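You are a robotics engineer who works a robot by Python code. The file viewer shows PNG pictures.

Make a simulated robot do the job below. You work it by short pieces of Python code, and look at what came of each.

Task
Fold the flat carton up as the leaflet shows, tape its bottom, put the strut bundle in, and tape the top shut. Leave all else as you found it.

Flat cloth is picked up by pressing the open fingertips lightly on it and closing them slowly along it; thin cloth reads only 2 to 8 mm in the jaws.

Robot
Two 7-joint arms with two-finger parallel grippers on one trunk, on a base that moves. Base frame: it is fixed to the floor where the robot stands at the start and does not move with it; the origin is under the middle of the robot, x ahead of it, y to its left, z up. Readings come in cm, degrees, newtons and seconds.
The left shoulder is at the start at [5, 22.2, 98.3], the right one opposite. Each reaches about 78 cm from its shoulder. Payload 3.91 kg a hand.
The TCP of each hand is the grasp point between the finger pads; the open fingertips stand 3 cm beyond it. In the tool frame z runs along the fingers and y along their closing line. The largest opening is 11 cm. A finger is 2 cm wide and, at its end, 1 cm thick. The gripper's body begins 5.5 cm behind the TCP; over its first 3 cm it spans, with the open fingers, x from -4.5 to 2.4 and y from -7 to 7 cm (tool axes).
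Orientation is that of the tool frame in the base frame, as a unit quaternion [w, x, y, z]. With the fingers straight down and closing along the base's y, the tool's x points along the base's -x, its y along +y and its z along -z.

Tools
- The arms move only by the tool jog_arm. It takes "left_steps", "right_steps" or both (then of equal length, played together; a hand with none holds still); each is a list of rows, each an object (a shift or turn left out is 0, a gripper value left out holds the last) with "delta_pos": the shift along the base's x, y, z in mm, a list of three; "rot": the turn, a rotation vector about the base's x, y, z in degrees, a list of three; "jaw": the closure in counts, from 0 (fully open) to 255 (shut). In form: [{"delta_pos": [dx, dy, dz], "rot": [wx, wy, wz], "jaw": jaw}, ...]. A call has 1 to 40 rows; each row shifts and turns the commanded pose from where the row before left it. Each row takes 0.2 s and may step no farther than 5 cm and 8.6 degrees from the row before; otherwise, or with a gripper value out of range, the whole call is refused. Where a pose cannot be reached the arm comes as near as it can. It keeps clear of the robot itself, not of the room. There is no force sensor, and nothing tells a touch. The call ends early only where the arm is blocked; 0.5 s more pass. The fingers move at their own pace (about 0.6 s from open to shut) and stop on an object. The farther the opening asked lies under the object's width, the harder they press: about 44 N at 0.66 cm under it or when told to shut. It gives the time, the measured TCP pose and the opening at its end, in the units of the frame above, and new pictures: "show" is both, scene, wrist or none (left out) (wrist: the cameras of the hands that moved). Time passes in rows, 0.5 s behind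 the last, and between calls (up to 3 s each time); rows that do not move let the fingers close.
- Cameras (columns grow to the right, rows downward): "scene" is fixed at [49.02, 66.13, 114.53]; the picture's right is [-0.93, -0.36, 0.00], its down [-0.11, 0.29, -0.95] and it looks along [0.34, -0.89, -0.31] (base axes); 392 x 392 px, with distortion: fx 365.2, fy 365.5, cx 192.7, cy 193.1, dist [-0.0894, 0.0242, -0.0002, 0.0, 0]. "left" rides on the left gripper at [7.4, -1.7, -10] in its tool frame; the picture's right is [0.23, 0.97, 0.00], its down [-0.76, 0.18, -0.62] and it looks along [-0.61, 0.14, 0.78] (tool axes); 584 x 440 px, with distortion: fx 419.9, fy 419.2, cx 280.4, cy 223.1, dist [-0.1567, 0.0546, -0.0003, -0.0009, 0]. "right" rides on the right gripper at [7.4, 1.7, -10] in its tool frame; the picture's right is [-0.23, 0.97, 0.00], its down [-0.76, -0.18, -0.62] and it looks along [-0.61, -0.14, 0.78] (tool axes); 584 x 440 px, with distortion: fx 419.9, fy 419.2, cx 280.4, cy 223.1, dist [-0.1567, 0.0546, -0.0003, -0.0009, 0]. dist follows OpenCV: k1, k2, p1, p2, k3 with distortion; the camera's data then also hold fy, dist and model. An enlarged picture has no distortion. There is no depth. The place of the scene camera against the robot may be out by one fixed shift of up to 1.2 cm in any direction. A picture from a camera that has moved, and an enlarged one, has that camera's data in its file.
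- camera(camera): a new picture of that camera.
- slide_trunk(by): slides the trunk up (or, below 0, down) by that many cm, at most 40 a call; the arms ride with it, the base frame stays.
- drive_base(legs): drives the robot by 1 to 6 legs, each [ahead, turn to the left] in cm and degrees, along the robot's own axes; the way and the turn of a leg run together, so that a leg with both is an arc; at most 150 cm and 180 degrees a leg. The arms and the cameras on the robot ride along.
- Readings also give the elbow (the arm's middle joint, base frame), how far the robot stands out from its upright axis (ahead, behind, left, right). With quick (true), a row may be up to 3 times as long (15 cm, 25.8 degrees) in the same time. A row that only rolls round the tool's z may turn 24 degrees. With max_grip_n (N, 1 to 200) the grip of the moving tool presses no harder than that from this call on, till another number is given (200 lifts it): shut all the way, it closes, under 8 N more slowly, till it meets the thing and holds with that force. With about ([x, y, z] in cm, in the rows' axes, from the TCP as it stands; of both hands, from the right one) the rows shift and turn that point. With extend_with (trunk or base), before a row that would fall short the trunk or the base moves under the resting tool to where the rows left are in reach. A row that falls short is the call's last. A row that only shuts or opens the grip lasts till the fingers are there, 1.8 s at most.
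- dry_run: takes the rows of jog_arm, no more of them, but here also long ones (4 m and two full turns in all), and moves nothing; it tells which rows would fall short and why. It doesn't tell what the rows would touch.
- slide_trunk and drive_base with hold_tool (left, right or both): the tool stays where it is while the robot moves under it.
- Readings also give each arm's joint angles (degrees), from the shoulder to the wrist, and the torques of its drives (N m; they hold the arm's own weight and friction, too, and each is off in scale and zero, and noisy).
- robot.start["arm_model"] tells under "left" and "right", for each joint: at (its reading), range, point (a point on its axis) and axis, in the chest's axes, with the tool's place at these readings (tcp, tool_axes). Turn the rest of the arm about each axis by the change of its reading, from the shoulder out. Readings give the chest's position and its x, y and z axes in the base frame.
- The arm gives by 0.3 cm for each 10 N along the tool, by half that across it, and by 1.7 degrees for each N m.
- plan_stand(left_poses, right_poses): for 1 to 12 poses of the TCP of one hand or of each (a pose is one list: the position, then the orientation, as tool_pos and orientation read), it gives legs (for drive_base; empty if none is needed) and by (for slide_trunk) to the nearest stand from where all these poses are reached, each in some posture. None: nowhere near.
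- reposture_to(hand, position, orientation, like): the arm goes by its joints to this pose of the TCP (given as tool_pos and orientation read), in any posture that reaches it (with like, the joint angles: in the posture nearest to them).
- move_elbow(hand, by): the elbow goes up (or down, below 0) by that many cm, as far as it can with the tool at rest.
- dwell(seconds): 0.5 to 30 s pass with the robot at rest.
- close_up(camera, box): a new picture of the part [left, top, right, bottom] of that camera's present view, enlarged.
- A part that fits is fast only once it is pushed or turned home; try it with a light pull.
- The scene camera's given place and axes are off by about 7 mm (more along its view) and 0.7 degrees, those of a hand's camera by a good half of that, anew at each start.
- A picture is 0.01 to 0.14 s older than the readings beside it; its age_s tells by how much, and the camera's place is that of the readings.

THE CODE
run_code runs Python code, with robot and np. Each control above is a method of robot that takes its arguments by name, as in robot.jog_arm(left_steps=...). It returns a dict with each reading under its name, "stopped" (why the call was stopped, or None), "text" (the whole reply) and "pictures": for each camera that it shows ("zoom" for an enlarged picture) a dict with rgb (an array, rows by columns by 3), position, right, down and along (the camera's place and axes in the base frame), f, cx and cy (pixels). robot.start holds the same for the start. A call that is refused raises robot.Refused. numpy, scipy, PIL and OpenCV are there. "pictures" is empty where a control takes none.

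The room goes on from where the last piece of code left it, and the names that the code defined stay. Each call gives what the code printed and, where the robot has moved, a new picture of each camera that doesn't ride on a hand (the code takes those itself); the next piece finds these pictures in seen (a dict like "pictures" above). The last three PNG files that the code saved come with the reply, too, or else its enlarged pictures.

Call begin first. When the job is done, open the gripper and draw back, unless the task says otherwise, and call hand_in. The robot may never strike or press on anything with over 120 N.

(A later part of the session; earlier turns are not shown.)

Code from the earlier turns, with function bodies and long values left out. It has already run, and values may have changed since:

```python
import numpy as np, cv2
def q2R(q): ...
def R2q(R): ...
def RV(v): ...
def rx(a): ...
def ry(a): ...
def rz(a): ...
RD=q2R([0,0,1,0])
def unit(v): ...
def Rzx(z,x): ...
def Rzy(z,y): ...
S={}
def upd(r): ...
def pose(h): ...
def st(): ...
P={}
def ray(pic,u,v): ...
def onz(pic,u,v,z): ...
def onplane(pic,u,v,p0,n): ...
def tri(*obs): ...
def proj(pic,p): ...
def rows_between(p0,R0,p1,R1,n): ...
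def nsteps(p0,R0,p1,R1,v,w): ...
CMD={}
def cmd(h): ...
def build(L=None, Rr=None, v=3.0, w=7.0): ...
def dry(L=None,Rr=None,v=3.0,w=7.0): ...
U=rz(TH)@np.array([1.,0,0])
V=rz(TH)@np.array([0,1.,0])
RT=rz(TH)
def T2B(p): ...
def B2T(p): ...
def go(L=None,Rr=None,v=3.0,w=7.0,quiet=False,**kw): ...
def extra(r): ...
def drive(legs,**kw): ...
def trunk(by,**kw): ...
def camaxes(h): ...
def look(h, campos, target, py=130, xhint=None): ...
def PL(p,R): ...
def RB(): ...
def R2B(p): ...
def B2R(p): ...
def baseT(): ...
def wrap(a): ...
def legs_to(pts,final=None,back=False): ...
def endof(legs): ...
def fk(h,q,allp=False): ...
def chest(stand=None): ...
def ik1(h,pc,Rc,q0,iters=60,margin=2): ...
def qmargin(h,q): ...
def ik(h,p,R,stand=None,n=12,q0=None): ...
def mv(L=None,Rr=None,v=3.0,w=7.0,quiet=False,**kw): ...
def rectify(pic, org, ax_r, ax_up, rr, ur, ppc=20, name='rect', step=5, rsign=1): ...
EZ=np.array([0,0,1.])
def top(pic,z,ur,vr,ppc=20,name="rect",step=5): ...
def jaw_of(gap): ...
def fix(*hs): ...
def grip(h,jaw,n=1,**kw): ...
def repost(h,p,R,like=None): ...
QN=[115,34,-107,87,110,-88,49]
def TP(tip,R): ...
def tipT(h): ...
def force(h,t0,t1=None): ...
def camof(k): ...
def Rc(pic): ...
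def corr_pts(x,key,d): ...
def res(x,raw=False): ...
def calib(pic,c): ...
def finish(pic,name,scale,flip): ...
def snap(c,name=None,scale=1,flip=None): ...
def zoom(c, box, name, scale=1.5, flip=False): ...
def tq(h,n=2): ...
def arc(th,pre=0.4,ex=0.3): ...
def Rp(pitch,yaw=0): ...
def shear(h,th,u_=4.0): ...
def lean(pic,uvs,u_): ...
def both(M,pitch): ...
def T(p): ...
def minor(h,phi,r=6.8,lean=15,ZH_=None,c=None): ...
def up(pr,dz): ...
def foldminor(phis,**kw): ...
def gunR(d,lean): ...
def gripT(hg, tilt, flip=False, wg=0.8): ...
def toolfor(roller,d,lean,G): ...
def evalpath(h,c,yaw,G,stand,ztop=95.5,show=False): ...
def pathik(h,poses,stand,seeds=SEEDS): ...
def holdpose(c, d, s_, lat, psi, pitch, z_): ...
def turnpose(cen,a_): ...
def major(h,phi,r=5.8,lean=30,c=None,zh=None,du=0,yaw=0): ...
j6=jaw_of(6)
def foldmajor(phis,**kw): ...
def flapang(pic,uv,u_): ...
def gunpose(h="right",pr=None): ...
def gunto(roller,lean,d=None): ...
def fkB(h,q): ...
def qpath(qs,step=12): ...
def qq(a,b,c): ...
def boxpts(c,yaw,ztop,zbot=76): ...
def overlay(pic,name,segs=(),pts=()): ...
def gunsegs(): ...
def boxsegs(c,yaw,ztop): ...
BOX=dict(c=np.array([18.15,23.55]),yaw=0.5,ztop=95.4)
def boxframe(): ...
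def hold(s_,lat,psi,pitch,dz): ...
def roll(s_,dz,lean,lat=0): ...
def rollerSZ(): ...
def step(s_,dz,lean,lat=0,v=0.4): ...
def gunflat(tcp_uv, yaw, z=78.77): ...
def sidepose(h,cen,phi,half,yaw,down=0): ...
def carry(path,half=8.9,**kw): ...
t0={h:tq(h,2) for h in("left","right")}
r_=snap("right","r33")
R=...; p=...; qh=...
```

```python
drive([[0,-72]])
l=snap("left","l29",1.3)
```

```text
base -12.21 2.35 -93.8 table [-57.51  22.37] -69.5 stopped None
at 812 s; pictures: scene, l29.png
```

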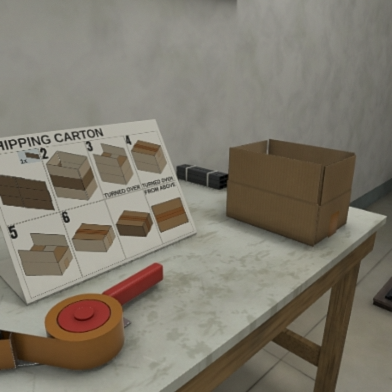

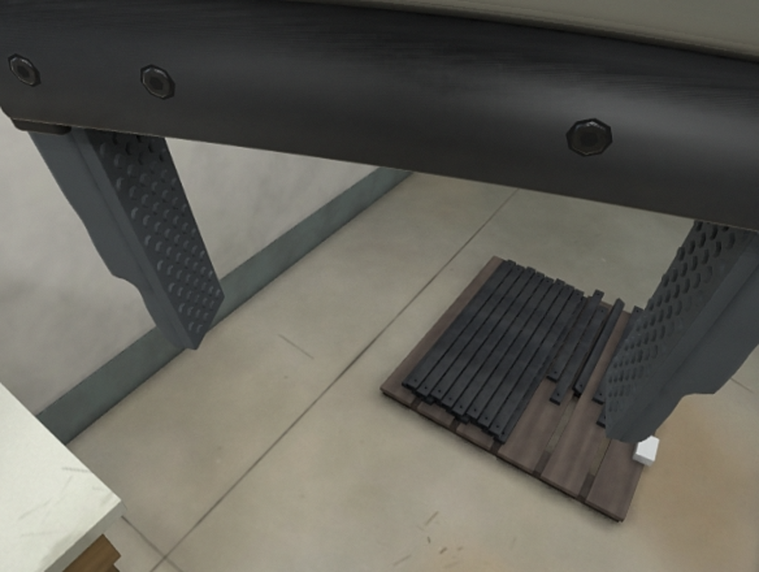

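```python
print(T(onz(l,382,393,0)),T(onz(l,622,522,0)),T(onz(l,122,500,76)))
drive(legs_to([(-36,-33),(27,-33)],52))
print(S["stands out"])
mv(L=[(T2B([43,14.5,110]),RT@RD)])
l=snap("left","l30",1.3)
st()
```

```text
[ 17.06 -73.61   0.  ] [-53.51 -74.14   0.  ] [-0.57 -0.04 76.  ]
base 41.73 -82.28 26.6 table [ 26.48 -32.57] 50.900000000000006 stopped None 
[36.3, 29.3, 50.7, 36.5]
left at [ 76.1  -45.99 109.93] err [-0.06  0.19 -0.07] rot err [-0.06  0.25 -0.07] gap 10.99
left p [ 76.1  -45.99 109.93] x [-0.91  0.41  0.  ] y [ 0.41  0.91 -0.  ] z [-0. -0. -1.] gap 10.99 
   q [110.4, 37.4, -96.9, 90.0, 106.4, -95.7, 1.5] el [49.82, -35.54, 125.45]
right p [  59.84 -108.64   40.32] x [-0.88 -0.47 -0.08] y [-0.46  0.88 -0.12] z [ 0.13 -0.07 -0.99] gap 0.01 
   q [-11.2, 6.8, 1.5, 18.5, -0.3, -2.4, -0.8] el [54.05, -105.01, 87.44]
t 826.6 base [41.73, -82.27, 26.7] chest [41.56, -82.61, 117.2] stopped None
at 827 s; pictures: scene, l30.png
```

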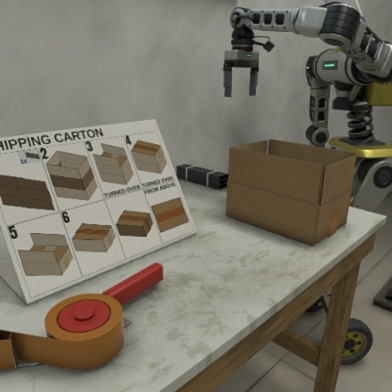

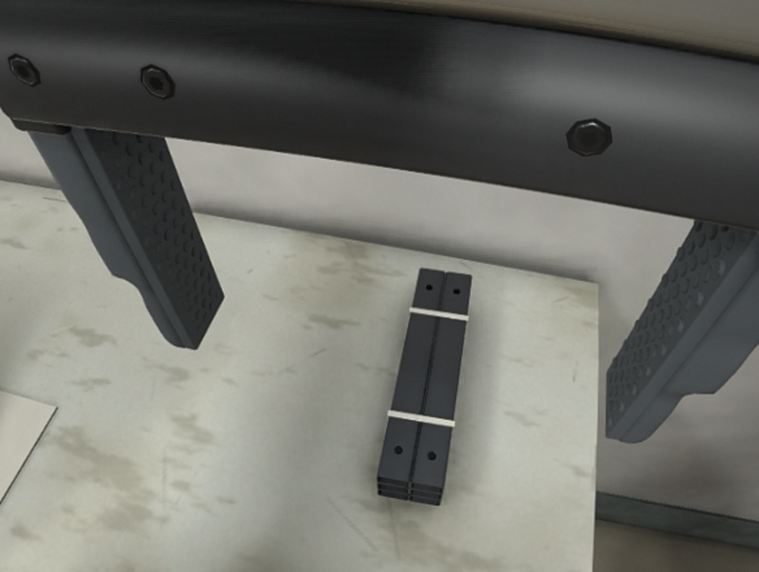

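```python
r33=P["r33"]
for nm,x,y in [("near L top",(377,477),(216,259)),("near R top",(443,484),(247,255)),("far L top",(419,269),(204,181)),("far R top",(472,275),(229,177)),("near R bot",(440,505),(250,273))]:
    p,e=tri((l,*x),(r33,*y)); print(nm,T(p),e)
l28=P["l28"]
print("box",[T(onz(l28,*uv,95.0)) for uv in [(319,343),(362,143),(325,358),(544,400),(548,394)]],[T(onz(r33,*uv,95.0)) for uv in [(224,276),(37,312),(251,437)]])
```

```text
near L top [48.34 17.07 80.23] [0.08, 0.08]
near R top [49.42 12.32 78.75] [0.0, 0.0]
far L top [68.22 17.99 80.61] [0.16, 0.16]
far R top [69.44 13.19 79.7 ] [0.0, 0.0]
near R bot [48.87 12.27 75.09] [0.09, 0.09]
box [array([ 6.48, 33.12, 95.  ]), array([29.  , 33.21, 95.  ]), array([ 5.39, 32.39, 95.  ]), array([ 5.52, 15.04, 95.  ]), array([ 6.05, 14.7 , 95.  ])] [array([31.57, 14.78, 95.  ]), array([31.2 , 33.32, 95.  ]), array([15.65, 14.33, 95.  ])]
at 827 s; pictures: none, as the robot has not moved
```

```python
nb=T(onz(r33,250,273,76)); print(nb,T(onz(l,440,505,76)),T(onz(l,378,495,76)))
print(T(onplane(r33,247,255,T2B(nb),U)),T(onplane(r33,216,259,T2B(nb),U)))
a=zoom("scene",[170,150,235,200],"a",1.6)
for zt in (80.7,81.2):
    C=np.array([T(onz(l,*uv,zt)) for uv in [(377,477),(443,484),(419,269),(472,275)]]); print(zt,C,C.mean(0))
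```

```text
[48.07 12.35 76.  ] [48.61 12.2  76.  ] [48.28 17.17 76.  ]
[48.07 12.31 80.15] [48.07 16.96 80.5 ]
80.7 [[48.19 17.1  80.7 ]
 [48.76 12.35 80.7 ]
 [68.17 18.14 80.7 ]
 [68.59 13.19 80.7 ]] [58.43 15.19 80.7 ]
81.2 [[48.03 17.05 81.2 ]
 [48.6  12.36 81.2 ]
 [67.76 18.07 81.2 ]
 [68.17 13.18 81.2 ]] [58.14 15.16 81.2 ]
at 827 s; pictures: a.png
```

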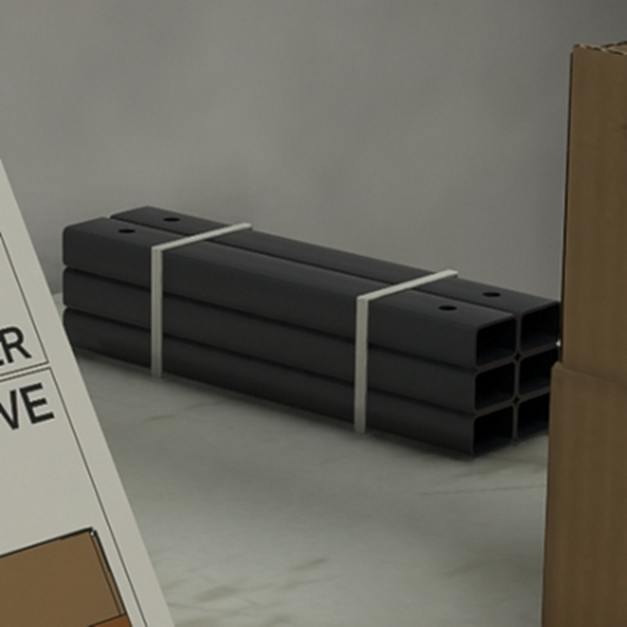

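```python
drive([[3,0]])
trunk(-8)
Rb=RT@rz(2.7)@RD
mv(L=[(T2B([58.5,15.2,95]),Rb,jaw_of(8)),(T2B([58.5,15.2,86]),Rb)])
fix("left")
l=snap("left","l31")
print(proj(l,[T2B([58.5,15.2,80.5]),T2B([58.5,17.6,80.5]),T2B([58.5,12.8,80.5]),T2B([68.5,15.67,80.5])]))
st()
```

```text
base 44.13 -81.12 26.5 table [ 28.19 -30.52] 50.8 stopped None 
chest [44.15, -81.26, 115.66] stopped None right hand out of reach, approached as far as the arm can: row 1 (row 1: the arm would meet the robot's body; short by 6.5 cm and 0.0 degrees)
left at [ 90.62 -52.17  85.79] err [ 0.05 -0.25 -0.21] rot err [-0.11  0.02 -0.19] gap 7.96
left at [ 90.46 -51.69  86.05] err [-0.11  0.23  0.05] rot err [ 0.09 -0.13  0.28] gap 7.96
[[304.54 309.07]
 [249.03 294.24]
 [362.66 324.03]
 [346.84 147.3 ]]
left p [ 90.46 -51.69  86.05] x [-0.93  0.36 -0.  ] y [0.36 0.93 0.  ] z [ 0.  0. -1.] gap 7.96 
   q [85.0, 9.2, -104.5, 57.3, 94.1, -74.4, 0.3] el [63.94, -43.41, 112.79]
right p [  62.42 -107.36   38.95] x [-0.88 -0.47 -0.08] y [-0.46  0.88 -0.12] z [ 0.13 -0.07 -0.99] gap 0.01 
   q [-10.8, 6.7, 1.8, 17.8, 1.1, -2.0, -2.6] el [57.05, -104.01, 86.56]
t 831.6 base [44.14, -81.11, 26.5] chest [44.16, -81.26, 115.67] stopped None
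at 832 s; pictures: scene, l31.png
```

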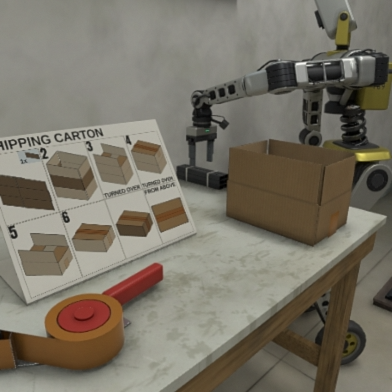

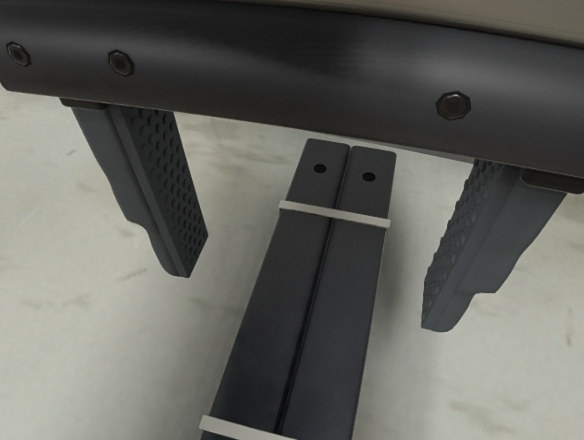

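```python
s1_,s2_=T(onz(l,334,213,80.6)),T(onz(l,268,437,80.6)); print(s1_,s2_)
cb=(s1_+s2_)/2
pb=T2B([cb[0],cb[1],79.7])
mv(L=[(pb+[0,0,3],Rb),(pb,Rb)],v=1)
grip("left",255)
t0["left"]=tq("left",2)
mv(L=[(pb+[0,0,2.5],Rb)],v=0.6)
print(force("left",t0["left"],tq("left",3)))
l=snap("left","l31")
```

```text
[63.65 15.24 80.6 ] [53.42 15.02 80.6 ]
left at [ 90.62 -51.79  79.97] err [0.05 0.21 0.27] rot err [ 0.09 -0.13  0.28] gap 7.96
left gap 4.97 pos [58.51 15.3  79.99] None 
left at [ 90.46 -51.76  82.32] err [-0.11  0.24  0.12] rot err [-0.02 -0.11  0.28] gap 4.97
[-2.71  1.91 -5.97]
at 837 s; pictures: scene, l31.png
```

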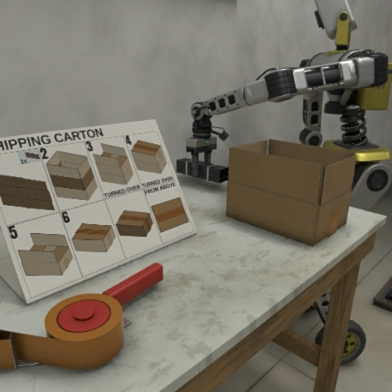

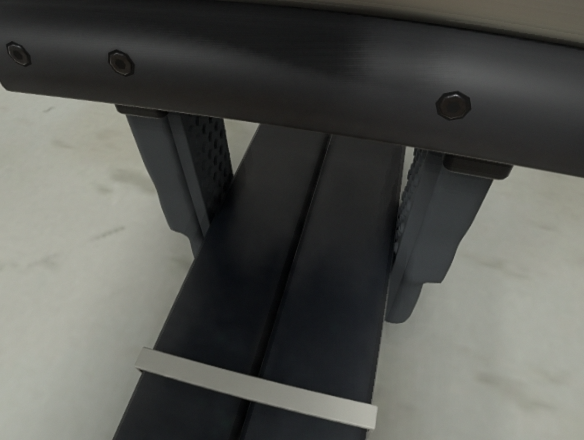

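```python
Rb0=RT@RD
mv(L=[(pb+[0,0,23],Rb),(T2B([40,19,103]),Rb),(T2B([18.8,23.8,103]),Rb0)],v=2)
fix("left")
l=snap("left","l31")
a=zoom("scene",[200,70,380,250],"a",2)
overlay(a,"a",boxsegs((18.55,23.8),0,95.0))
overlay(l,"l31",boxsegs((18.55,23.8),0,95.0))
dry(L=[(T2B([18.8,23.8,80.6]),Rb0)])
st()
```

```text
left at [ 57.74 -27.56 103.18] err [-0.19  0.19  0.18] rot err [-0.09  0.14  0.17] gap 4.97
left at [ 58.02 -27.83 103.05] err [ 0.09 -0.08  0.05] rot err [-0.07 -0.34  0.17] gap 4.97
every row is in reach
left p [ 58.02 -27.83 103.05] x [-0.91  0.41 -0.01] y [0.41 0.91 0.  ] z [ 0.01 -0.   -1.  ] gap 4.97 
   q [109.0, 84.7, -97.8, 108.9, 95.3, -99.6, -26.2] el [29.69, -30.64, 116.92]
right p [  62.42 -107.35   38.96] x [-0.88 -0.47 -0.08] y [-0.46  0.88 -0.12] z [ 0.13 -0.07 -0.99] gap 0.01 
   q [-11.2, 6.7, 1.9, 18.6, 1.1, -2.4, -2.5] el [56.69, -103.63, 86.32]
t 845.1 base [44.14, -81.11, 26.5] chest [44.29, -81.23, 115.58] stopped None
at 845 s; pictures: scene, a.png, l31.png
```

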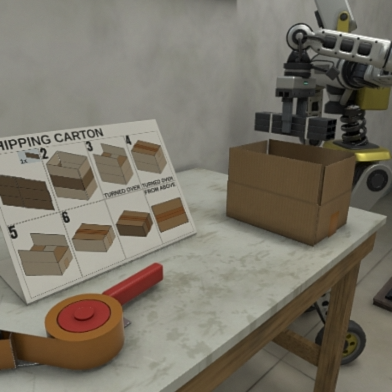

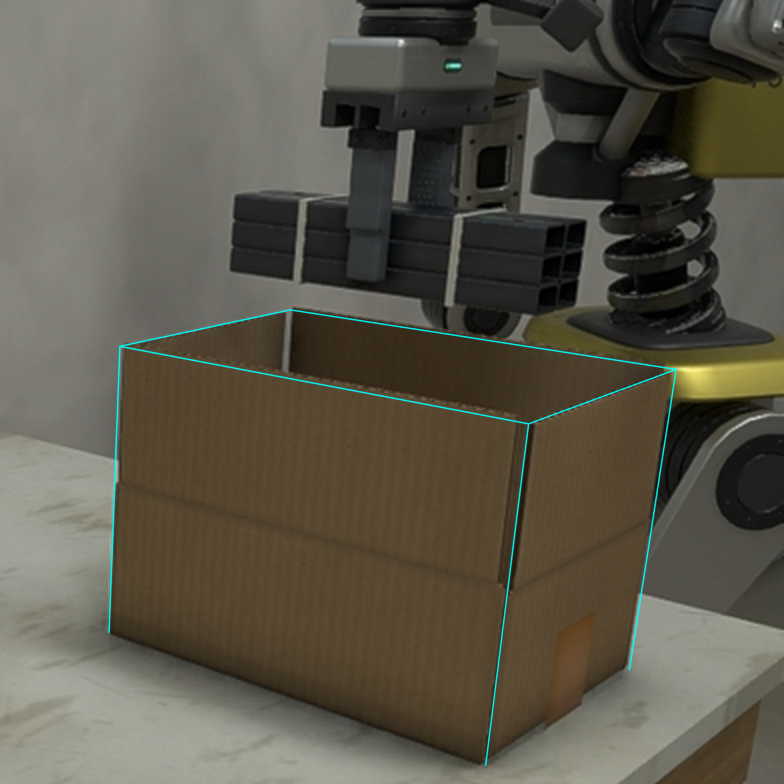

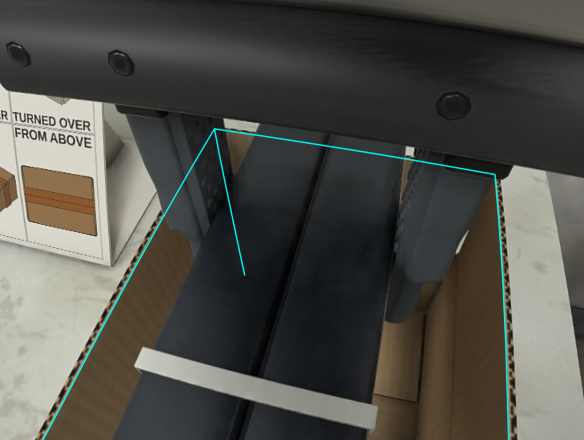

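```python
mv(L=[(T2B([18.7,23.8,90]),Rb0)],v=1.2)
mv(L=[(T2B([18.7,23.8,82.5]),Rb0)],v=1)
t0["left"]=tq("left",3)
for z_ in (81.5,81.1,80.8,80.6,80.4,80.2):
    go(L=[(T2B([18.7,23.8,z_]),Rb0)],v=0.4,quiet=True); Fl=force("left",t0["left"]); print(z_,T(pose("left")[0]),Fl)
    if Fl[2]>7: break
l=snap("left","l31")
```

```text
left at [ 57.92 -27.57  89.92] err [ 0.08  0.13 -0.08] rot err [-0.16 -0.2   0.17] gap 4.97
left at [ 57.9  -27.6   82.39] err [ 0.06  0.1  -0.11] rot err [-0.05 -0.22  0.17] gap 4.97
81.5 [18.84 23.9  81.37] [-1.1  -0.79  2.75]
81.1 [18.78 23.9  81.28] [-1.86 -1.18  2.56]
80.8 [18.75 23.86 80.83] [-0.26 -0.59  1.31]
80.6 [18.61 23.88 80.61] [-2.57 -0.58  3.74]
80.4 [18.61 23.87 80.57] [-2.96 -2.07  9.54]
at 854 s; pictures: scene, l31.png
```

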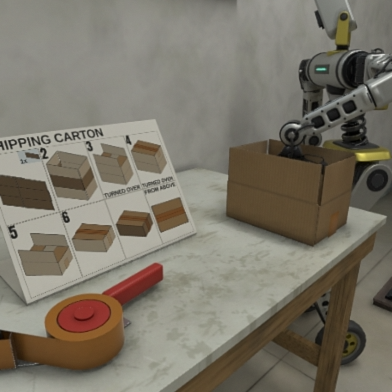

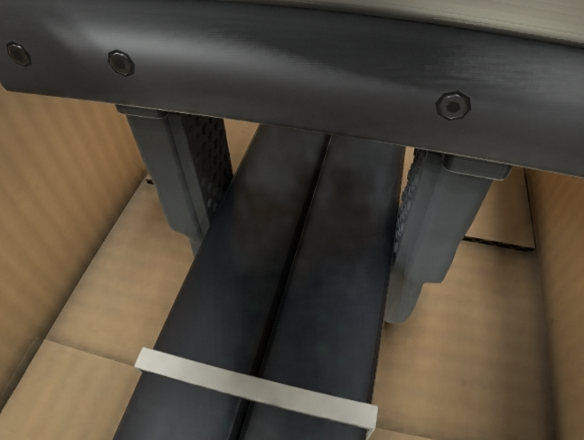

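```python
go(L=[(T2B([18.7,23.8,80.55]),Rb0)],quiet=True)
grip("left",jaw_of(7.5))
mv(L=[(T2B([18.7,23.8,86]),Rb0)],v=1)
mv(L=[(T2B([18.7,23.8,103]),Rb0),(T2B([12,22,113]),Rp(97),0)],v=2)
l=snap("left","l32")
mv(L=[(R2B([36,24,116]),RB()@ry(-10)@RD)])
drive([[-4,0]]+[[0,-50.8],[-28,0]])
repost("right",R2B([42,-24,115]),RB()@ry(-10)@RD,QN)
st()
```

```text
left gap 7.48 pos [18.79 23.91 80.58] None 
left at [ 58.05 -27.61  86.07] err [0.21 0.09 0.07] rot err [ 0.09 -0.14  0.06] gap 7.48
DRY: left hand would fall short: row 15, 16 (row 15: joint 1, 3, 6 at its end (1 is at the shoulder); short by 0.7 cm and 0.0 degrees; another posture of the arm reaches the last pose; with extend_with the robot looks for a place from which the rows are in reach)
Traceback (most recent call last):
  File "code143", line 5, in <module>
    mv(L=[(T2B([18.7,23.8,103]),Rb0),(T2B([12,22,113]),Rp(97),0)],v=2)
    ~~^^^^^^^^^^^^^^^^^^^^^^^^^^^^^^^^^^^^^^^^^^^^^^^^^^^^^^^^^^^^^^^^
  File "code21", line 11, in mv
    print("DRY:",r["text"]); raise RuntimeError("dry run failed")
                             ^^^^^^^^^^^^^^^^^^^^^^^^^^^^^^^^^^^^
RuntimeError: dry run failed
at 857 s; pictures: scene
```

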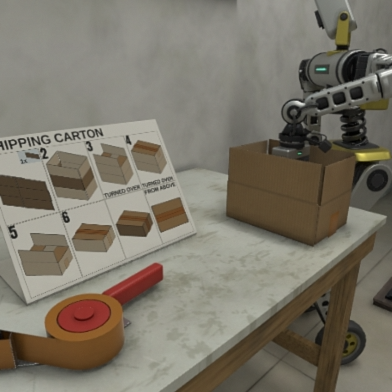

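```python
mv(L=[(T2B([18.7,23.8,104]),Rb0)],v=2)
l=snap("left","l32")
mv(L=[(R2B([38,26,113]),RB()@ry(-15)@RD,0)])
drive([[-4,0]]+[[0,-50.8],[-28,0]])
repost("right",R2B([42,-24,113]),RB()@ry(-15)@RD,QN)
st()
```

```text
left at [ 57.67 -27.8  103.94] err [-0.17 -0.1  -0.06] rot err [ 0.09 -0.14  0.06] gap 7.48
left at [ 66.49 -40.96 113.06] err [-0.06 -0.07  0.06] rot err [ 0.17 -0.19 -0.02] gap 10.97
base 15.07 -71.81 -23.6 table [ -2.13 -34.  ] 0.6999999999999993 stopped None 
right reposture None  err [ 0.14 -0.01  0.  ] [125.3, 57.8, -101.2, 113.4, 102.1, -91.4, 54.7]
left p [ 60.31 -63.14 113.07] x [-0.88  0.38 -0.27] y [0.4  0.92 0.  ] z [ 0.24 -0.11 -0.96] gap 10.97 
   q [120.7, 66.0, -91.8, 121.1, 101.8, -97.2, 55.6] el [50.32, -34.01, 122.67]
right p [  44.09 -110.63  113.  ] x [-0.89  0.38 -0.26] y [ 0.4   0.92 -0.  ] z [ 0.24 -0.11 -0.97] gap 0.01 
   q [125.3, 57.8, -101.2, 113.4, 102.1, -91.4, 54.7] el [14.57, -122.11, 125.31]
t 874.4 base [15.07, -71.81, -23.6] chest [15.0, -72.01, 115.58] stopped None
at 874 s; pictures: scene, l32.png
```

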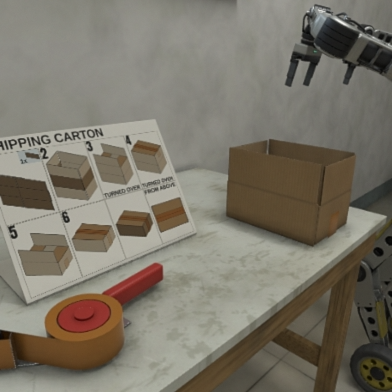

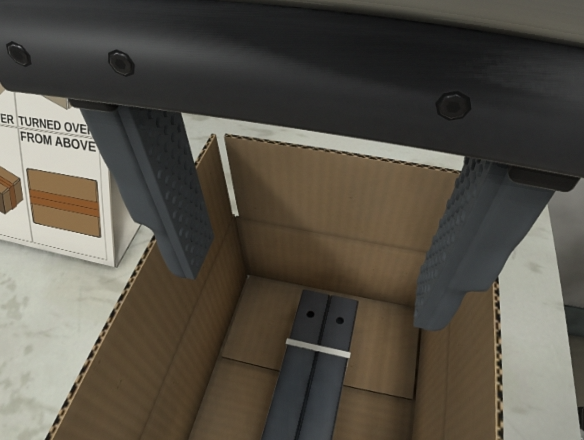

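```python
drive([[12,0],[0,89.3],[4,0]])
print(S["stands out"])
BOX.update(c=np.array([18.55,23.8]),yaw=0,ztop=86.6)
def flappose(e,half,zh,phi,r,lean):
    # e: table-frame unit vector from the box centre to the flap's wall
    e=np.array([e[0],e[1],0.]); a_=np.radians(phi); ln=np.radians(lean)
    n=0.16+abs(np.cos(a_+ln)); s_=r*np.sin(a_)-n*np.cos(a_); q_=r*np.cos(a_)+n*np.sin(a_)
    R=RT@Rzx(-e*np.sin(ln)-EZ*np.cos(ln),e)
    return TP(np.r_[BOX["c"],zh+q_]+e*(half-s_),R)
def minor2(h,phi):
    e=rz(BOX["yaw"])@np.array([-1. if h=="left" else 1.,0,0]); return flappose(e,13.1,86.15,phi,6.8,15)
mv(L=[up(minor2("left",-14),12)+(255,),minor2("left",-14)],Rr=[up(minor2("right",-14),12)+(255,),minor2("right",-14)])
fix("left","right")
st()
l=snap("left","l33");r_=snap("right","r34")
overlay(l,"l33",boxsegs(BOX["c"],0,95.1));overlay(r_,"r34",boxsegs(BOX["c"],0,95.1))
```

```text
base 27.47 -73.53 63.4 table [  9.88 -30.46] 87.7 stopped None 
[44.6, 29.3, 54.8, 52.9]
left at [ 42.22 -21.08  95.41] err [-0.31 -0.29  0.04] rot err [-0.13 -0.26  0.07] gap 0.0
right at [ 73.13 -34.55  95.32] err [ 0.26 -0.06 -0.05] rot err [ 0.29 -0.01 -0.08] gap 0.01
left at [ 42.87 -20.67  95.42] err [0.34 0.12 0.05] rot err [ 0.16  0.38 -0.16] gap 0.0
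right at [ 72.74 -34.44  95.59] err [-0.13  0.05  0.22] rot err [-0.21 -0.14 -0.03] gap 0.01
left p [ 42.87 -20.67  95.42] x [-0.88  0.4  -0.25] y [ 0.41  0.91 -0.  ] z [ 0.23 -0.1  -0.97] gap 0.0 
   q [89.6, 27.2, -92.9, 73.6, 100.5, -76.1, -43.1] el [11.45, -29.11, 115.47]
right p [ 72.74 -34.44  95.59] x [ 0.88 -0.4  -0.26] y [-0.41 -0.91  0.  ] z [-0.23  0.1  -0.97] gap 0.01 
   q [92.0, 40.6, -97.2, 69.5, 107.0, -78.7, -65.2] el [76.21, -65.18, 116.26]
t 884.8 base [27.48, -73.51, 63.4] chest [27.6, -73.23, 115.63] stopped None
at 885 s; pictures: scene, l33.png, r34.png
```

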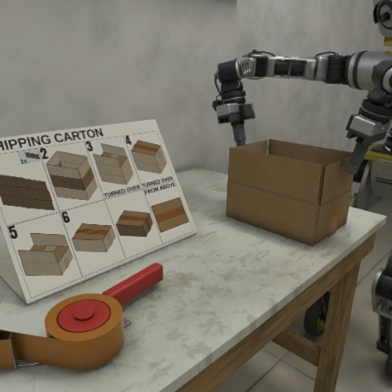

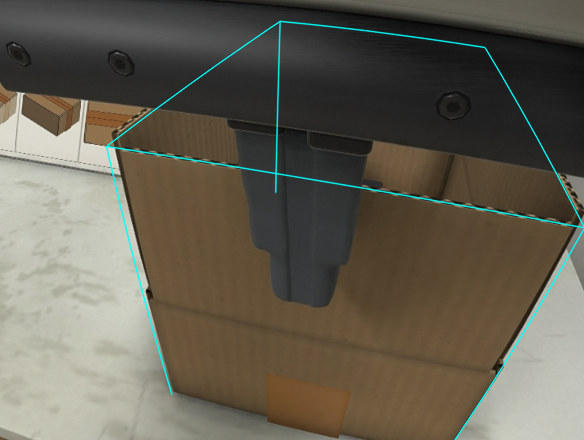

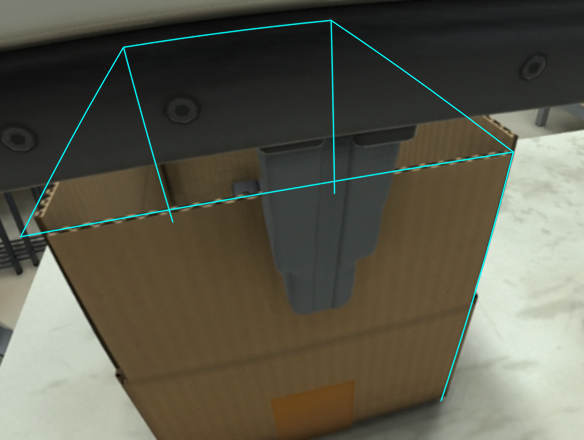

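```python
t0={h:tq(h,2) for h in("left","right")}
def fold2(fn,phis):
    mv(L=[fn("left",p_) for p_ in phis],Rr=[fn("right",p_) for p_ in phis],v=0.7,quiet=True)
    Fl,Fr=force("left",t0["left"]),force("right",t0["right"])
    print(phis[-1],tipT("left"),tipT("right"),Fl,Fr); return Fl,Fr
fold2(minor2,[0,10,20,30,40,50,60]); fold2(minor2,[70,80,90,100,110]); fold2(minor2,[117]); fold2(minor2,[122])
l=snap("left","l33")
fold2(minor2,[110,100,90,80,70,60])
mv(L=[up(minor2("left",60),6)],Rr=[up(minor2("right",60),6)],v=1.5)
l2=snap("left","l34");r2=snap("right","r35")
```

```text
60 [11.16 24.38 90.12] [25.71 23.7  90.26] [-5.15 -1.02  3.07] [3.95 1.36 1.19]
110 [12.47 24.11 84.78] [24.75 23.63 84.93] [-2.59  1.58  4.07] [-1.94  0.46  1.69]
117 [12.17 24.25 84.1 ] [24.81 23.73 84.09] [0.16 1.88 3.72] [-0.5   1.2   3.06]
122 [12.02 24.17 83.64] [25.04 23.58 83.78] [-0.12  2.85  2.85] [-2.27  1.83  2.31]
60 [11.31 24.36 90.06] [25.65 23.55 90.07] [-1.71 -0.09  0.37] [-0.37  0.69 -1.92]
left at [ 50.46 -23.92  98.74] err [ 0.23  0.35 -0.07] rot err [ 0.12  0.27 -0.04] gap 0.0
right at [ 64.77 -31.13  98.98] err [-0.4  -0.11  0.17] rot err [-0.01  0.29 -0.14] gap 0.01
at 897 s; pictures: scene, l33.png, l34.png, r35.png
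```

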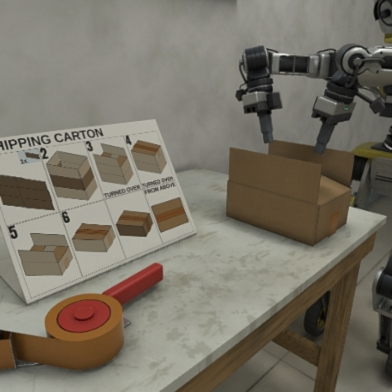

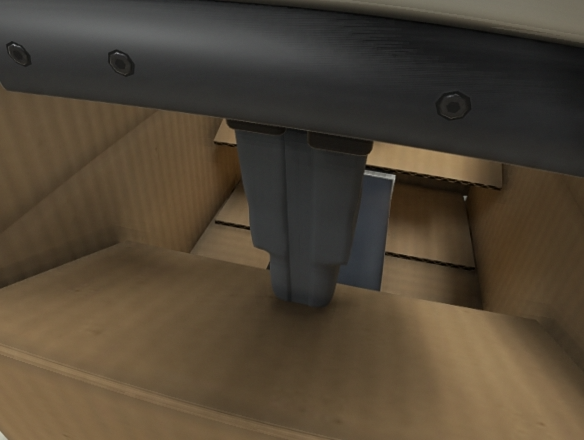

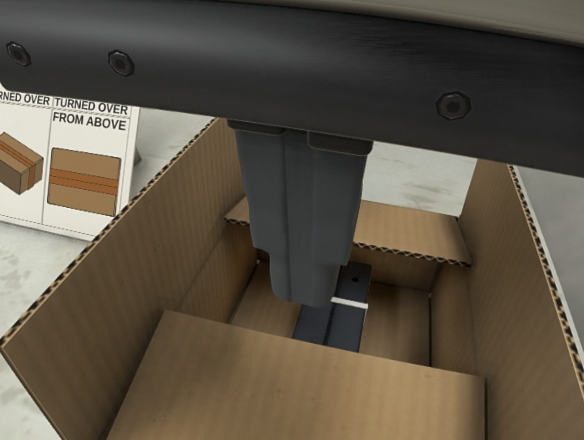

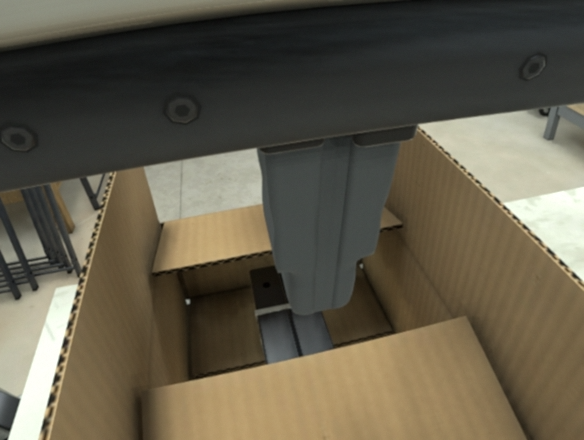

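```python
for nm,x,y in [("near flap L",(166,310),(402,225)),("near flap R",(485,377),(153,272)),("far flap L",(224,217),(466,316)),("far flap R",(470,264),(148,389))]:
    p,e=tri((l2,*x),(r2,*y)); t=T(p); print(nm,t,e,"angle",90-np.degrees(np.arcsin((t[2]-0.16-86.15)/9.05)))
mv(L=[(R2B([40,20,112]),RB()@ry(-15)@RD,0)],Rr=[(R2B([40,-20,112]),RB()@ry(-15)@RD,0)])
drive([[-3,0]])
drive(legs_to([(-40,-33,True),(-42,24)],0))
drive([[9,0]])
mv(L=[(T2B([5,36,113]),Rp(95))],Rr=[(T2B([5,12,113]),Rp(95))])
l=snap("left","l35");r_=snap("right","r36")
overlay(l,"l35",boxsegs(BOX["c"],0,95.2));overlay(r_,"r36",boxsegs(BOX["c"],0,95.2))
```

```text
near flap L [14.4  32.67 88.11] [0.04, 0.04] angle 78.55752001127081
near flap R [14.42 15.26 88.24] [0.2, 0.2] angle 77.65545384687323
far flap L [23.24 32.61 88.39] [0.08, 0.08] angle 76.72271958550701
far flap R [23.17 15.41 88.26] [0.21, 0.21] angle 77.53396262810836
left at [ 27.82 -28.35 112.04] err [0.31 0.44 0.04] rot err [-0.17 -0.1   0.11] gap 10.96
right at [ 62.9  -46.75 111.99] err [-0.37 -0.05 -0.01] rot err [0.22 0.13 0.16] gap 10.94
base 26.26 -75.86 63.9 table [  9.74 -33.08] 88.2 stopped None 
base 2.08 -3.55 -22.5 table [-42.06  22.87] 1.8000000000000007 stopped None 
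base 10.47 -6.53 -21.9 table [-33.18  23.61] 2.400000000000002 stopped None 
left at [ 50.31 -10.89 113.25] err [-0.06  0.06  0.25] rot err [ 0.19 -0.12  0.03] gap 10.96
right at [ 40.57 -32.71 113.17] err [0.07 0.11 0.17] rot err [-0.34 -0.36 -0.07] gap 10.94
at 921 s; pictures: scene, l35.png, r36.png
```

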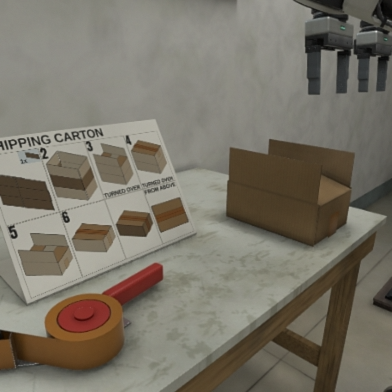

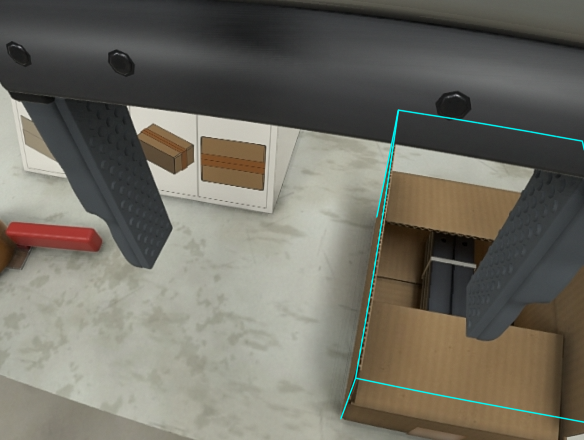

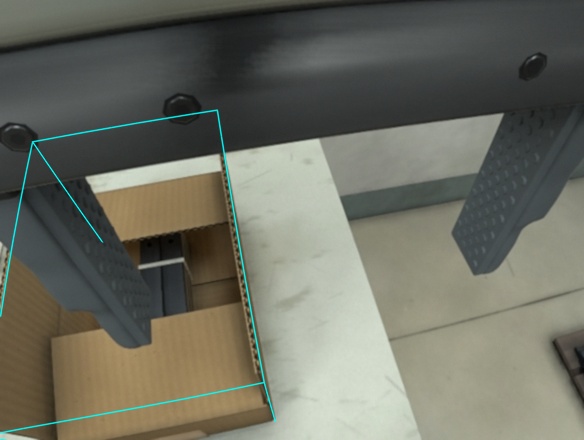

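```python
trunk(-3)
BOX["c"]=np.array([18.6,23.85])
def major2(h,phi):
    e=rz(BOX["yaw"])@np.array([0,1. if h=="left" else -1.,0]); return flappose(e,9.1,86.4,phi,5.8,30)
mv(L=[up(major2("left",-15),12)+(j6,),major2("left",-15)],Rr=[up(major2("right",-15),12)+(j6,),major2("right",-15)])
fix("left","right")
t0={h:tq(h,2) for h in("left","right")}
fold2(major2,[0,10,20,30]); fold2(major2,[40,50,60]); fold2(major2,[70,80]); fold2(major2,[87])
for p_ in (91,94,97,100):
    Fl,Fr=fold2(major2,[p_])
    if min(Fl[2],Fr[2])>13: break
a=zoom("scene",[210,120,370,280],"a",2)
l=snap("left","l36")
```

```text
chest [10.5, -6.47, 113.06] stopped None 
left at [ 62.91 -15.94  94.46] err [-0.28 -0.34  0.15] rot err [ 0.26  0.09 -0.08] gap 6.02
right at [ 52.24 -39.7   93.82] err [-0.1  -0.06 -0.49] rot err [-0.05  0.05 -0.12] gap 6.01
left at [ 63.11 -15.58  94.18] err [-0.08  0.02 -0.13] rot err [-0.32 -0.15 -0.16] gap 6.02
right at [ 52.36 -39.64  94.51] err [ 0.02 -0.    0.2 ] rot err [-0.1   0.18 -0.26] gap 6.01
30 [18.96 33.11 92.04] [19.09 14.88 92.44] [-9.26 55.36 10.58] [-11.27 -62.33  15.35]
NOTE: stopped in row 3 (right hand): the arm was blocked; the commanded pose is now the measured one stopped in row 3 (right hand): the arm was blocked; the commanded pose is now the measured one
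left p [ 62.8  -18.08  94.2 ] x [ 0.37  0.82 -0.44] y [ 0.91 -0.41  0.01] z [-0.17 -0.4  -0.9 ] gap 6.02 
   q [81.5, 31.8, -78.5, 77.6, 100.6, -77.5, -48.6] el [53.13, 15.2, 109.04]
right p [ 54.21 -37.52  94.78] x [-0.37 -0.82 -0.43] y [-0.91  0.41  0.  ] z [ 0.17  0.39 -0.9 ] gap 6.01 
   q [83.2, 37.2, -80.5, 81.7, 102.0, -76.5, -45.8] el [23.2, -53.94, 109.56]
t 931.2 base [10.52, -6.54, -21.9] chest [10.41, -6.55, 112.55] stopped stopped in row 3 (right hand): the arm was blocked; the commanded pose is now the measured one
Traceback (most recent call last):
  File "code148", line 9, in <module>
    fold2(major2,[0,10,20,30]); fold2(major2,[40,50,60]); fold2(major2,[70,80]); fold2(major2,[87])
                                ~~~~~^^^^^^^^^^^^^^^^^^^
  File "code146", line 4, in fold2
    mv(L=[fn("left",p_) for p_ in phis],Rr=[fn("right",p_) for p_ in phis],v=0.7,quiet=True)
    ~~^^^^^^^^^^^^^^^^^^^^^^^^^^^^^^^^^^^^^^^^^^^^^^^^^^^^^^^^^^^^^^^^^^^^^^^^^^^^^^^^^^^^^^
  File "code21", line 13, in mv
    if not ok: raise RuntimeError("move failed")
               ^^^^^^^^^^^^^^^^^^^^^^^^^^^^^^^^^
RuntimeError: move failed
at 931 s; pictures: scene
```

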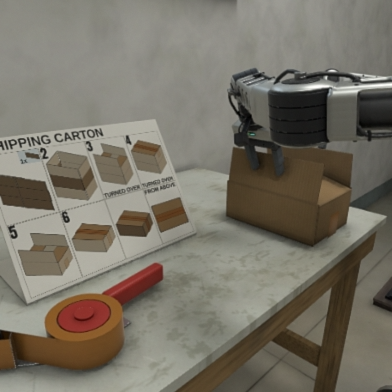

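```python
print(force("left",t0["left"]),force("right",t0["right"]))
a=zoom("scene",[210,120,370,280],"a",2)
pl,pr=pose("left"),pose("right")
go(L=[(pl[0]+V*3.5,pl[1])],Rr=[(pr[0]-V*3.5,pr[1])],v=1)
mv(L=[up(major2("left",-15),12),(T2B([8,33,110]),Rp(95),0)],Rr=[up(major2("right",-15),12),(T2B([8,13,110]),Rp(95),0)])
b=zoom("scene",[210,120,370,280],"b",2)
l=snap("left","l36",1.4)
```

```text
[-1.26  6.32  0.99] [-0.85 -6.54  1.3 ]
left at [ 64.17 -14.8   94.21] err [-0.07  0.09  0.01] rot err [-0.83  0.46  0.11] gap 6.02
right at [ 52.62 -40.48  94.71] err [-0.15  0.23 -0.07] rot err [ 0.8  -0.28 -0.28] gap 6.01
left at [ 51.7  -14.92 109.79] err [-0.17 -0.   -0.21] rot err [-0.22 -0.97  0.14] gap 10.96
right at [ 43.7  -33.06 109.72] err [ 0.06  0.08 -0.28] rot err [-0.76 -0.61 -0.53] gap 10.98
at 937 s; pictures: scene, a.png, b.png, l36.png
```

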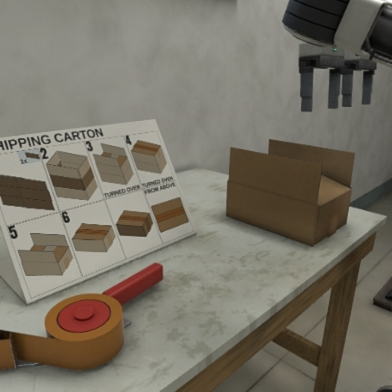

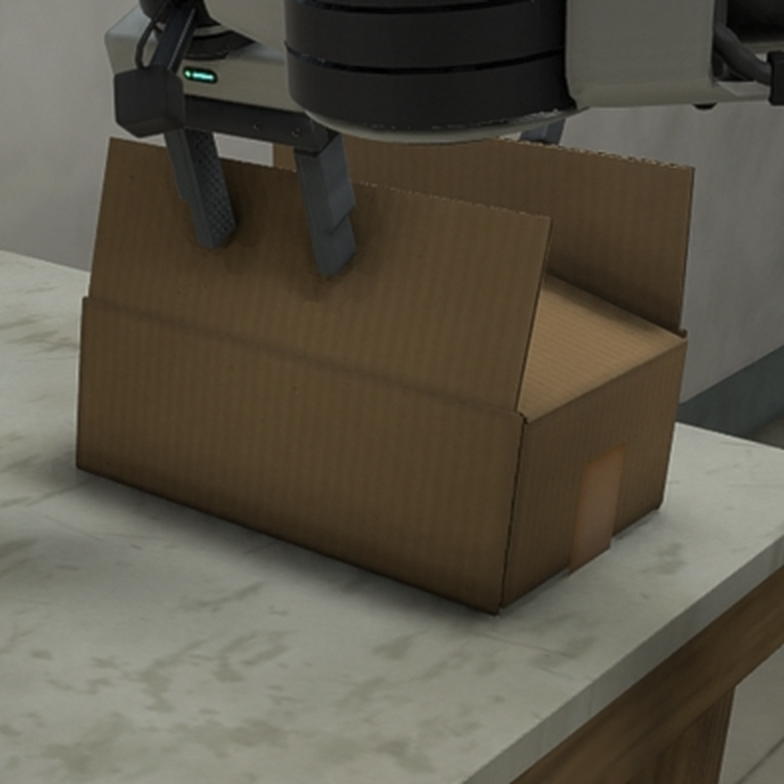

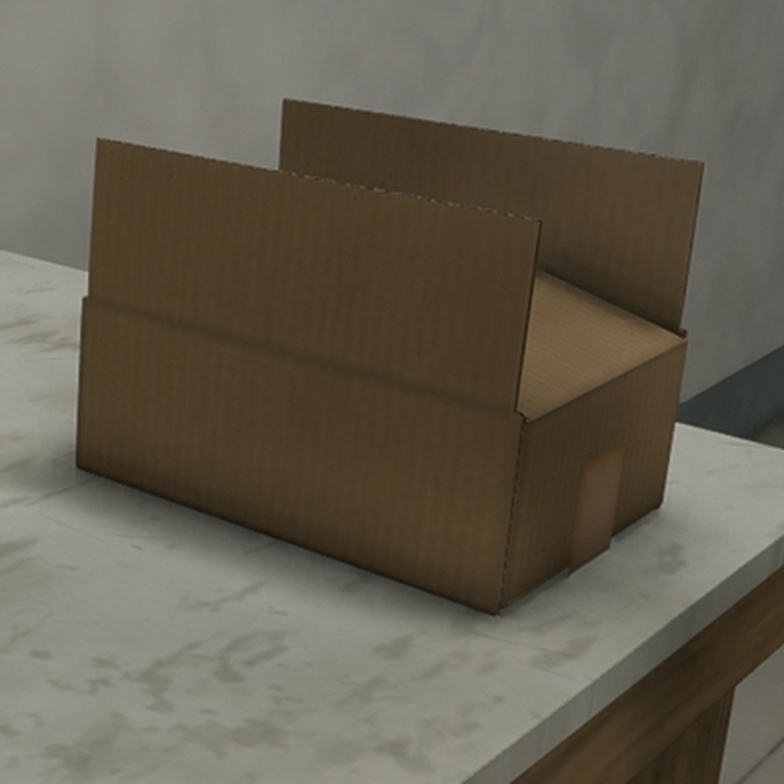

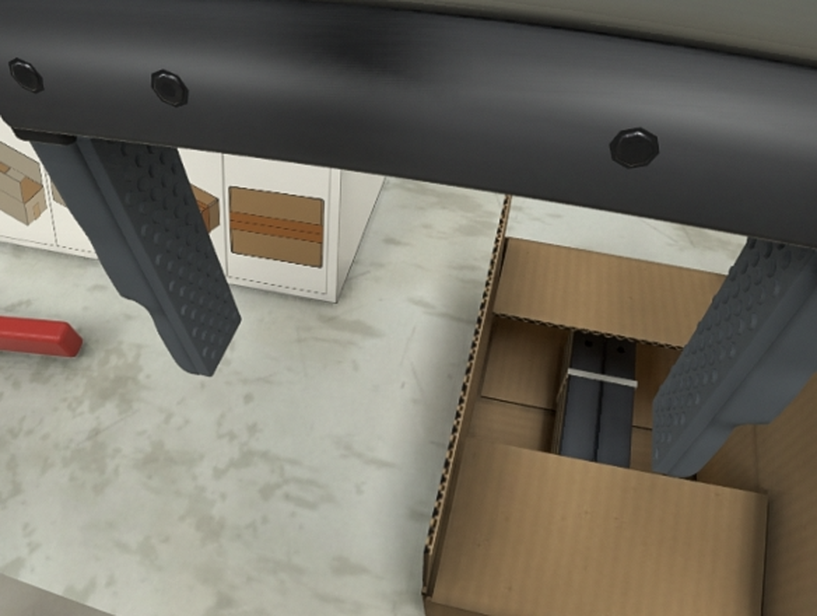

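```python
CMD.clear()
def minor3(near,phi,r=6.8):
    if near: return flappose([-1,0],13.1,86.15,phi,r,15)
    p,R=flappose([1,0],13.1,86.15,phi,r,-15); return (p,R@rz(180))
def guarded(h,poses,t0h,fmax=16,v=0.7):
    for ps in poses:
        ok=go(**{("L" if h=="left" else "Rr"):[ps]},v=v,quiet=True); F_=force(h,t0h)
        if not ok or np.linalg.norm(F_)>fmax: print("guard",tipT(h),F_); return False
    print(h,tipT(h),F_); return True
mv(L=[(T2B([8,48,108]),Rp(90),0)],Rr=[up(minor3(True,65),12)+(255,)])
mv(Rr=[minor3(True,65)],v=2); fix("right")
t0["right"]=tq("right",3)
guarded("right",[minor3(True,p_) for p_ in (78,90,100,108,115)],t0["right"])
for i in range(4):
    upd(robot.dwell(seconds=5)); print(force("right",t0["right"],tq("right",2)))
mv(Rr=[minor3(True,p_) for p_ in (100,85,70)]+[up(minor3(True,70),6)],v=1)
b=zoom("scene",[270,140,370,240],"b",1.8)
r_=snap("right","r37")
```

```text
left at [ 58.28  -1.35 108.1 ] err [ 0.24 -0.11  0.1 ] rot err [-0.27 -0.18 -0.05] gap 10.96
right at [ 50.65 -24.15 104.29] err [0.04 0.23 0.07] rot err [ 0.11 -0.17  0.23] gap 0.01
right at [ 50.52 -24.28  92.33] err [-0.09  0.1   0.11] rot err [ 0.2  -0.19  0.36] gap 0.01
right at [ 50.6  -24.6   92.28] err [-0.01 -0.22  0.06] rot err [-0.    0.18 -0.17] gap 0.01
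right [12.03 23.79 84.19] [ 0.61 -1.01  4.34]
[-0.03 -0.24  3.29]
[ 0.54 -0.34  2.26]
[ 0.81 -0.54  2.12]
[ 1.04 -0.67  2.47]
right at [ 50.92 -24.46  97.8 ] err [0.05 0.04 0.19] rot err [0.22 0.27 0.11] gap 0.01
at 971 s; pictures: scene, b.png, r37.png
```

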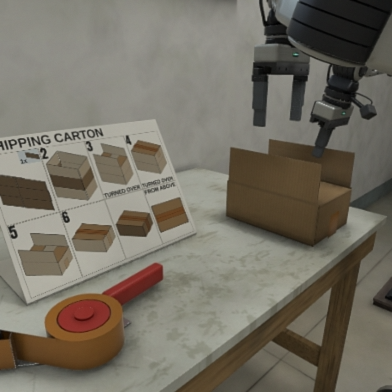

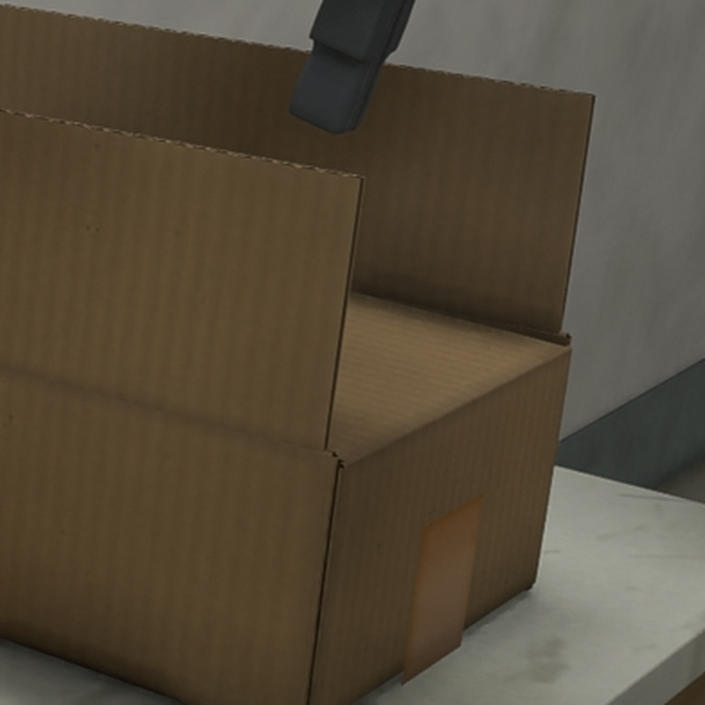

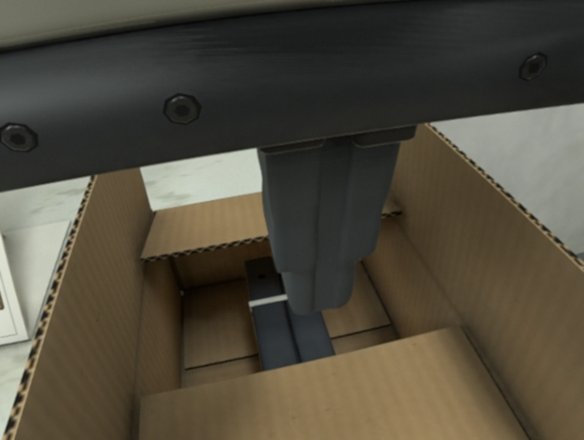

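```python
x=T(onplane(b,352,291,T2B([0,15.3,0]),V)); y=T(onplane(b,560,343,T2B([0,15.3,0]),V)); print(x,y,90-np.degrees(np.arctan2(x[2]-y[2],x[0]-y[0])))
for uv in ((141,397),(461,326)): print(T(onplane(r_,*uv,T2B([14.55,0,0]),U)))
```

```text
[13.77 15.3  86.26] [ 5.58 15.3  86.02] 88.33397458324194
[14.55 32.58 85.82]
[14.55 14.66 85.75]
at 971 s; pictures: none, as the robot has not moved
```

```python
mv(Rr=[up(minor3(False,65),6),minor3(False,65)],v=2); fix("right")
t0["right"]=tq("right",3)
print(S["right_joint angles"])
guarded("right",[minor3(False,p_) for p_ in (78,90,100,108,115)],t0["right"])
upd(robot.dwell(seconds=24)); print(force("right",t0["right"],tq("right",2)))
mv(Rr=[minor3(False,p_) for p_ in (100,85,70)]+[up(minor3(False,70),6),up(minor3(True,70),6)],v=1.2)
r_=snap("right","r37")
```

```text
right at [ 63.68 -30.09  92.8 ] err [-0.01  0.2   0.15] rot err [ 0.09  0.16 -0.04] gap 0.01
right at [ 63.71 -30.49  92.55] err [ 0.02 -0.2  -0.1 ] rot err [ 0.09  0.16 -0.04] gap 0.01
[93.9, 6.4, -100.7, 60.8, 85.8, -74.8, 58.0]
right [25.46 23.64 83.5 ] [-0.82 -1.02  4.69]
[ 0.29 -0.96  2.79]
right at [ 50.96 -24.69  97.73] err [ 0.09 -0.19  0.12] rot err [-0.06 -0.04 -0.05] gap 0.01
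at 1008 s; pictures: scene, r37.png
```

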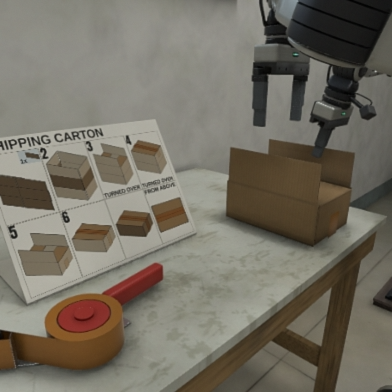

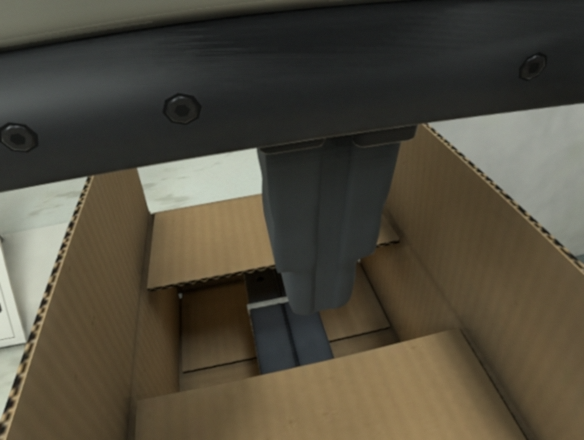

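```python
for uv in ((148,288),(399,240)): print(T(onplane(r_,*uv,T2B([22.65,0,0]),U)))
mv(Rr=[up(minor3(True,70),14)])
mv(L=[up(major2("left",-15),12)+(j6,),major2("left",-15)],Rr=[up(major2("right",-15),12)+(j6,),major2("right",-15)])
fix("left","right")
t0={h:tq(h,2) for h in("left","right")}
def fold2g(fn,phis,fmax=24):
    for p_ in phis:
        ok=go(L=[fn("left",p_)],Rr=[fn("right",p_)],v=0.6,quiet=True)
        Fl,Fr=force("left",t0["left"]),force("right",t0["right"])
        print(p_,tipT("left"),tipT("right"),Fl.round(1),Fr.round(1))
        if not ok or max(np.linalg.norm(Fl),np.linalg.norm(Fr))>fmax: print("guard"); return False
    return True
ok=fold2g(major2,[0,8,16,24,32,40,50,60,70,80,87,91,94,97])
a=zoom("scene",[210,120,370,280],"a",2)
```

```text
[22.65 32.48 86.19]
[22.65 15.32 86.17]
right at [ 50.78 -24.5  105.47] err [-0.09  0.   -0.14] rot err [-0.04  0.08 -0.05] gap 0.01
left at [ 63.34 -15.74  94.22] err [ 0.15 -0.14 -0.09] rot err [-0.01  0.35  0.05] gap 5.98
right at [ 52.61 -39.84  94.03] err [ 0.27 -0.2  -0.28] rot err [ 0.14  0.17 -0.07] gap 6.04
left at [ 63.13 -15.64  94.42] err [-0.06 -0.04  0.11] rot err [ 0.22 -0.27 -0.52] gap 5.98
right at [ 52.26 -39.56  94.3 ] err [-0.08  0.08 -0.01] rot err [-0.23  0.06 -0.04] gap 6.04
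0 [18.57 33.99 92.32] [18.48 13.65 92.3 ] [ 0.2  1.5 -0.9] [-0.2 -0.4 -0.2]
8 [18.59 33.17 92.45] [18.44 14.52 92.49] [0.4 5.2 0.2] [-0.4 -4.7 -0.2]
16 [18.64 32.33 92.47] [18.45 15.29 92.23] [-1.1  8.   1.6] [-0.7 -6.8  1.7]
24 [18.58 31.74 92.3 ] [18.47 16.12 92.18] [ 1.9 10.4 -0.5] [-3.5 -9.3  1.9]
32 [18.66 30.89 91.98] [18.57 16.77 91.98] [ 0.5 10.8  1.7] [ -2.6 -11.    2.1]
40 [18.54 29.93 91.4 ] [18.51 17.75 91.53] [-0.3 12.3  0.4] [ -3.5 -11.3   1.8]
50 [18.57 29.02 90.99] [18.49 18.65 90.73] [0.9 8.8 2. ] [ -5.2 -10.    4.1]
60 [18.7  28.19 89.88] [18.5  19.41 89.76] [-0.9 10.3  5.6] [-1.5 -6.   3.8]
70 [18.7  27.78 89.35] [18.62 19.75 89.34] [-3.4  9.   6.5] [-3.  -9.1  6.2]
80 [18.66 27.46 88.61] [18.7  20.25 88.46] [-1.2 10.   7.2] [-4.9 -9.2  7.7]
87 [18.69 27.28 88.04] [18.51 20.32 87.89] [1.5 4.5 5.8] [-1.5 -5.8  6.8]
91 [18.73 27.16 87.7 ] [18.5  20.34 87.63] [0.  8.3 7.1] [-1.9 -5.7  6.7]
94 [18.72 27.15 87.44] [18.53 20.44 87.36] [-0.4  7.2  6.1] [-2.7 -4.8  6.6]
97 [18.6  27.11 87.4 ] [18.5  20.36 86.98] [2.5 3.  5.9] [-2.1 -6.7  7.5]
at 1026 s; pictures: scene, a.png
```

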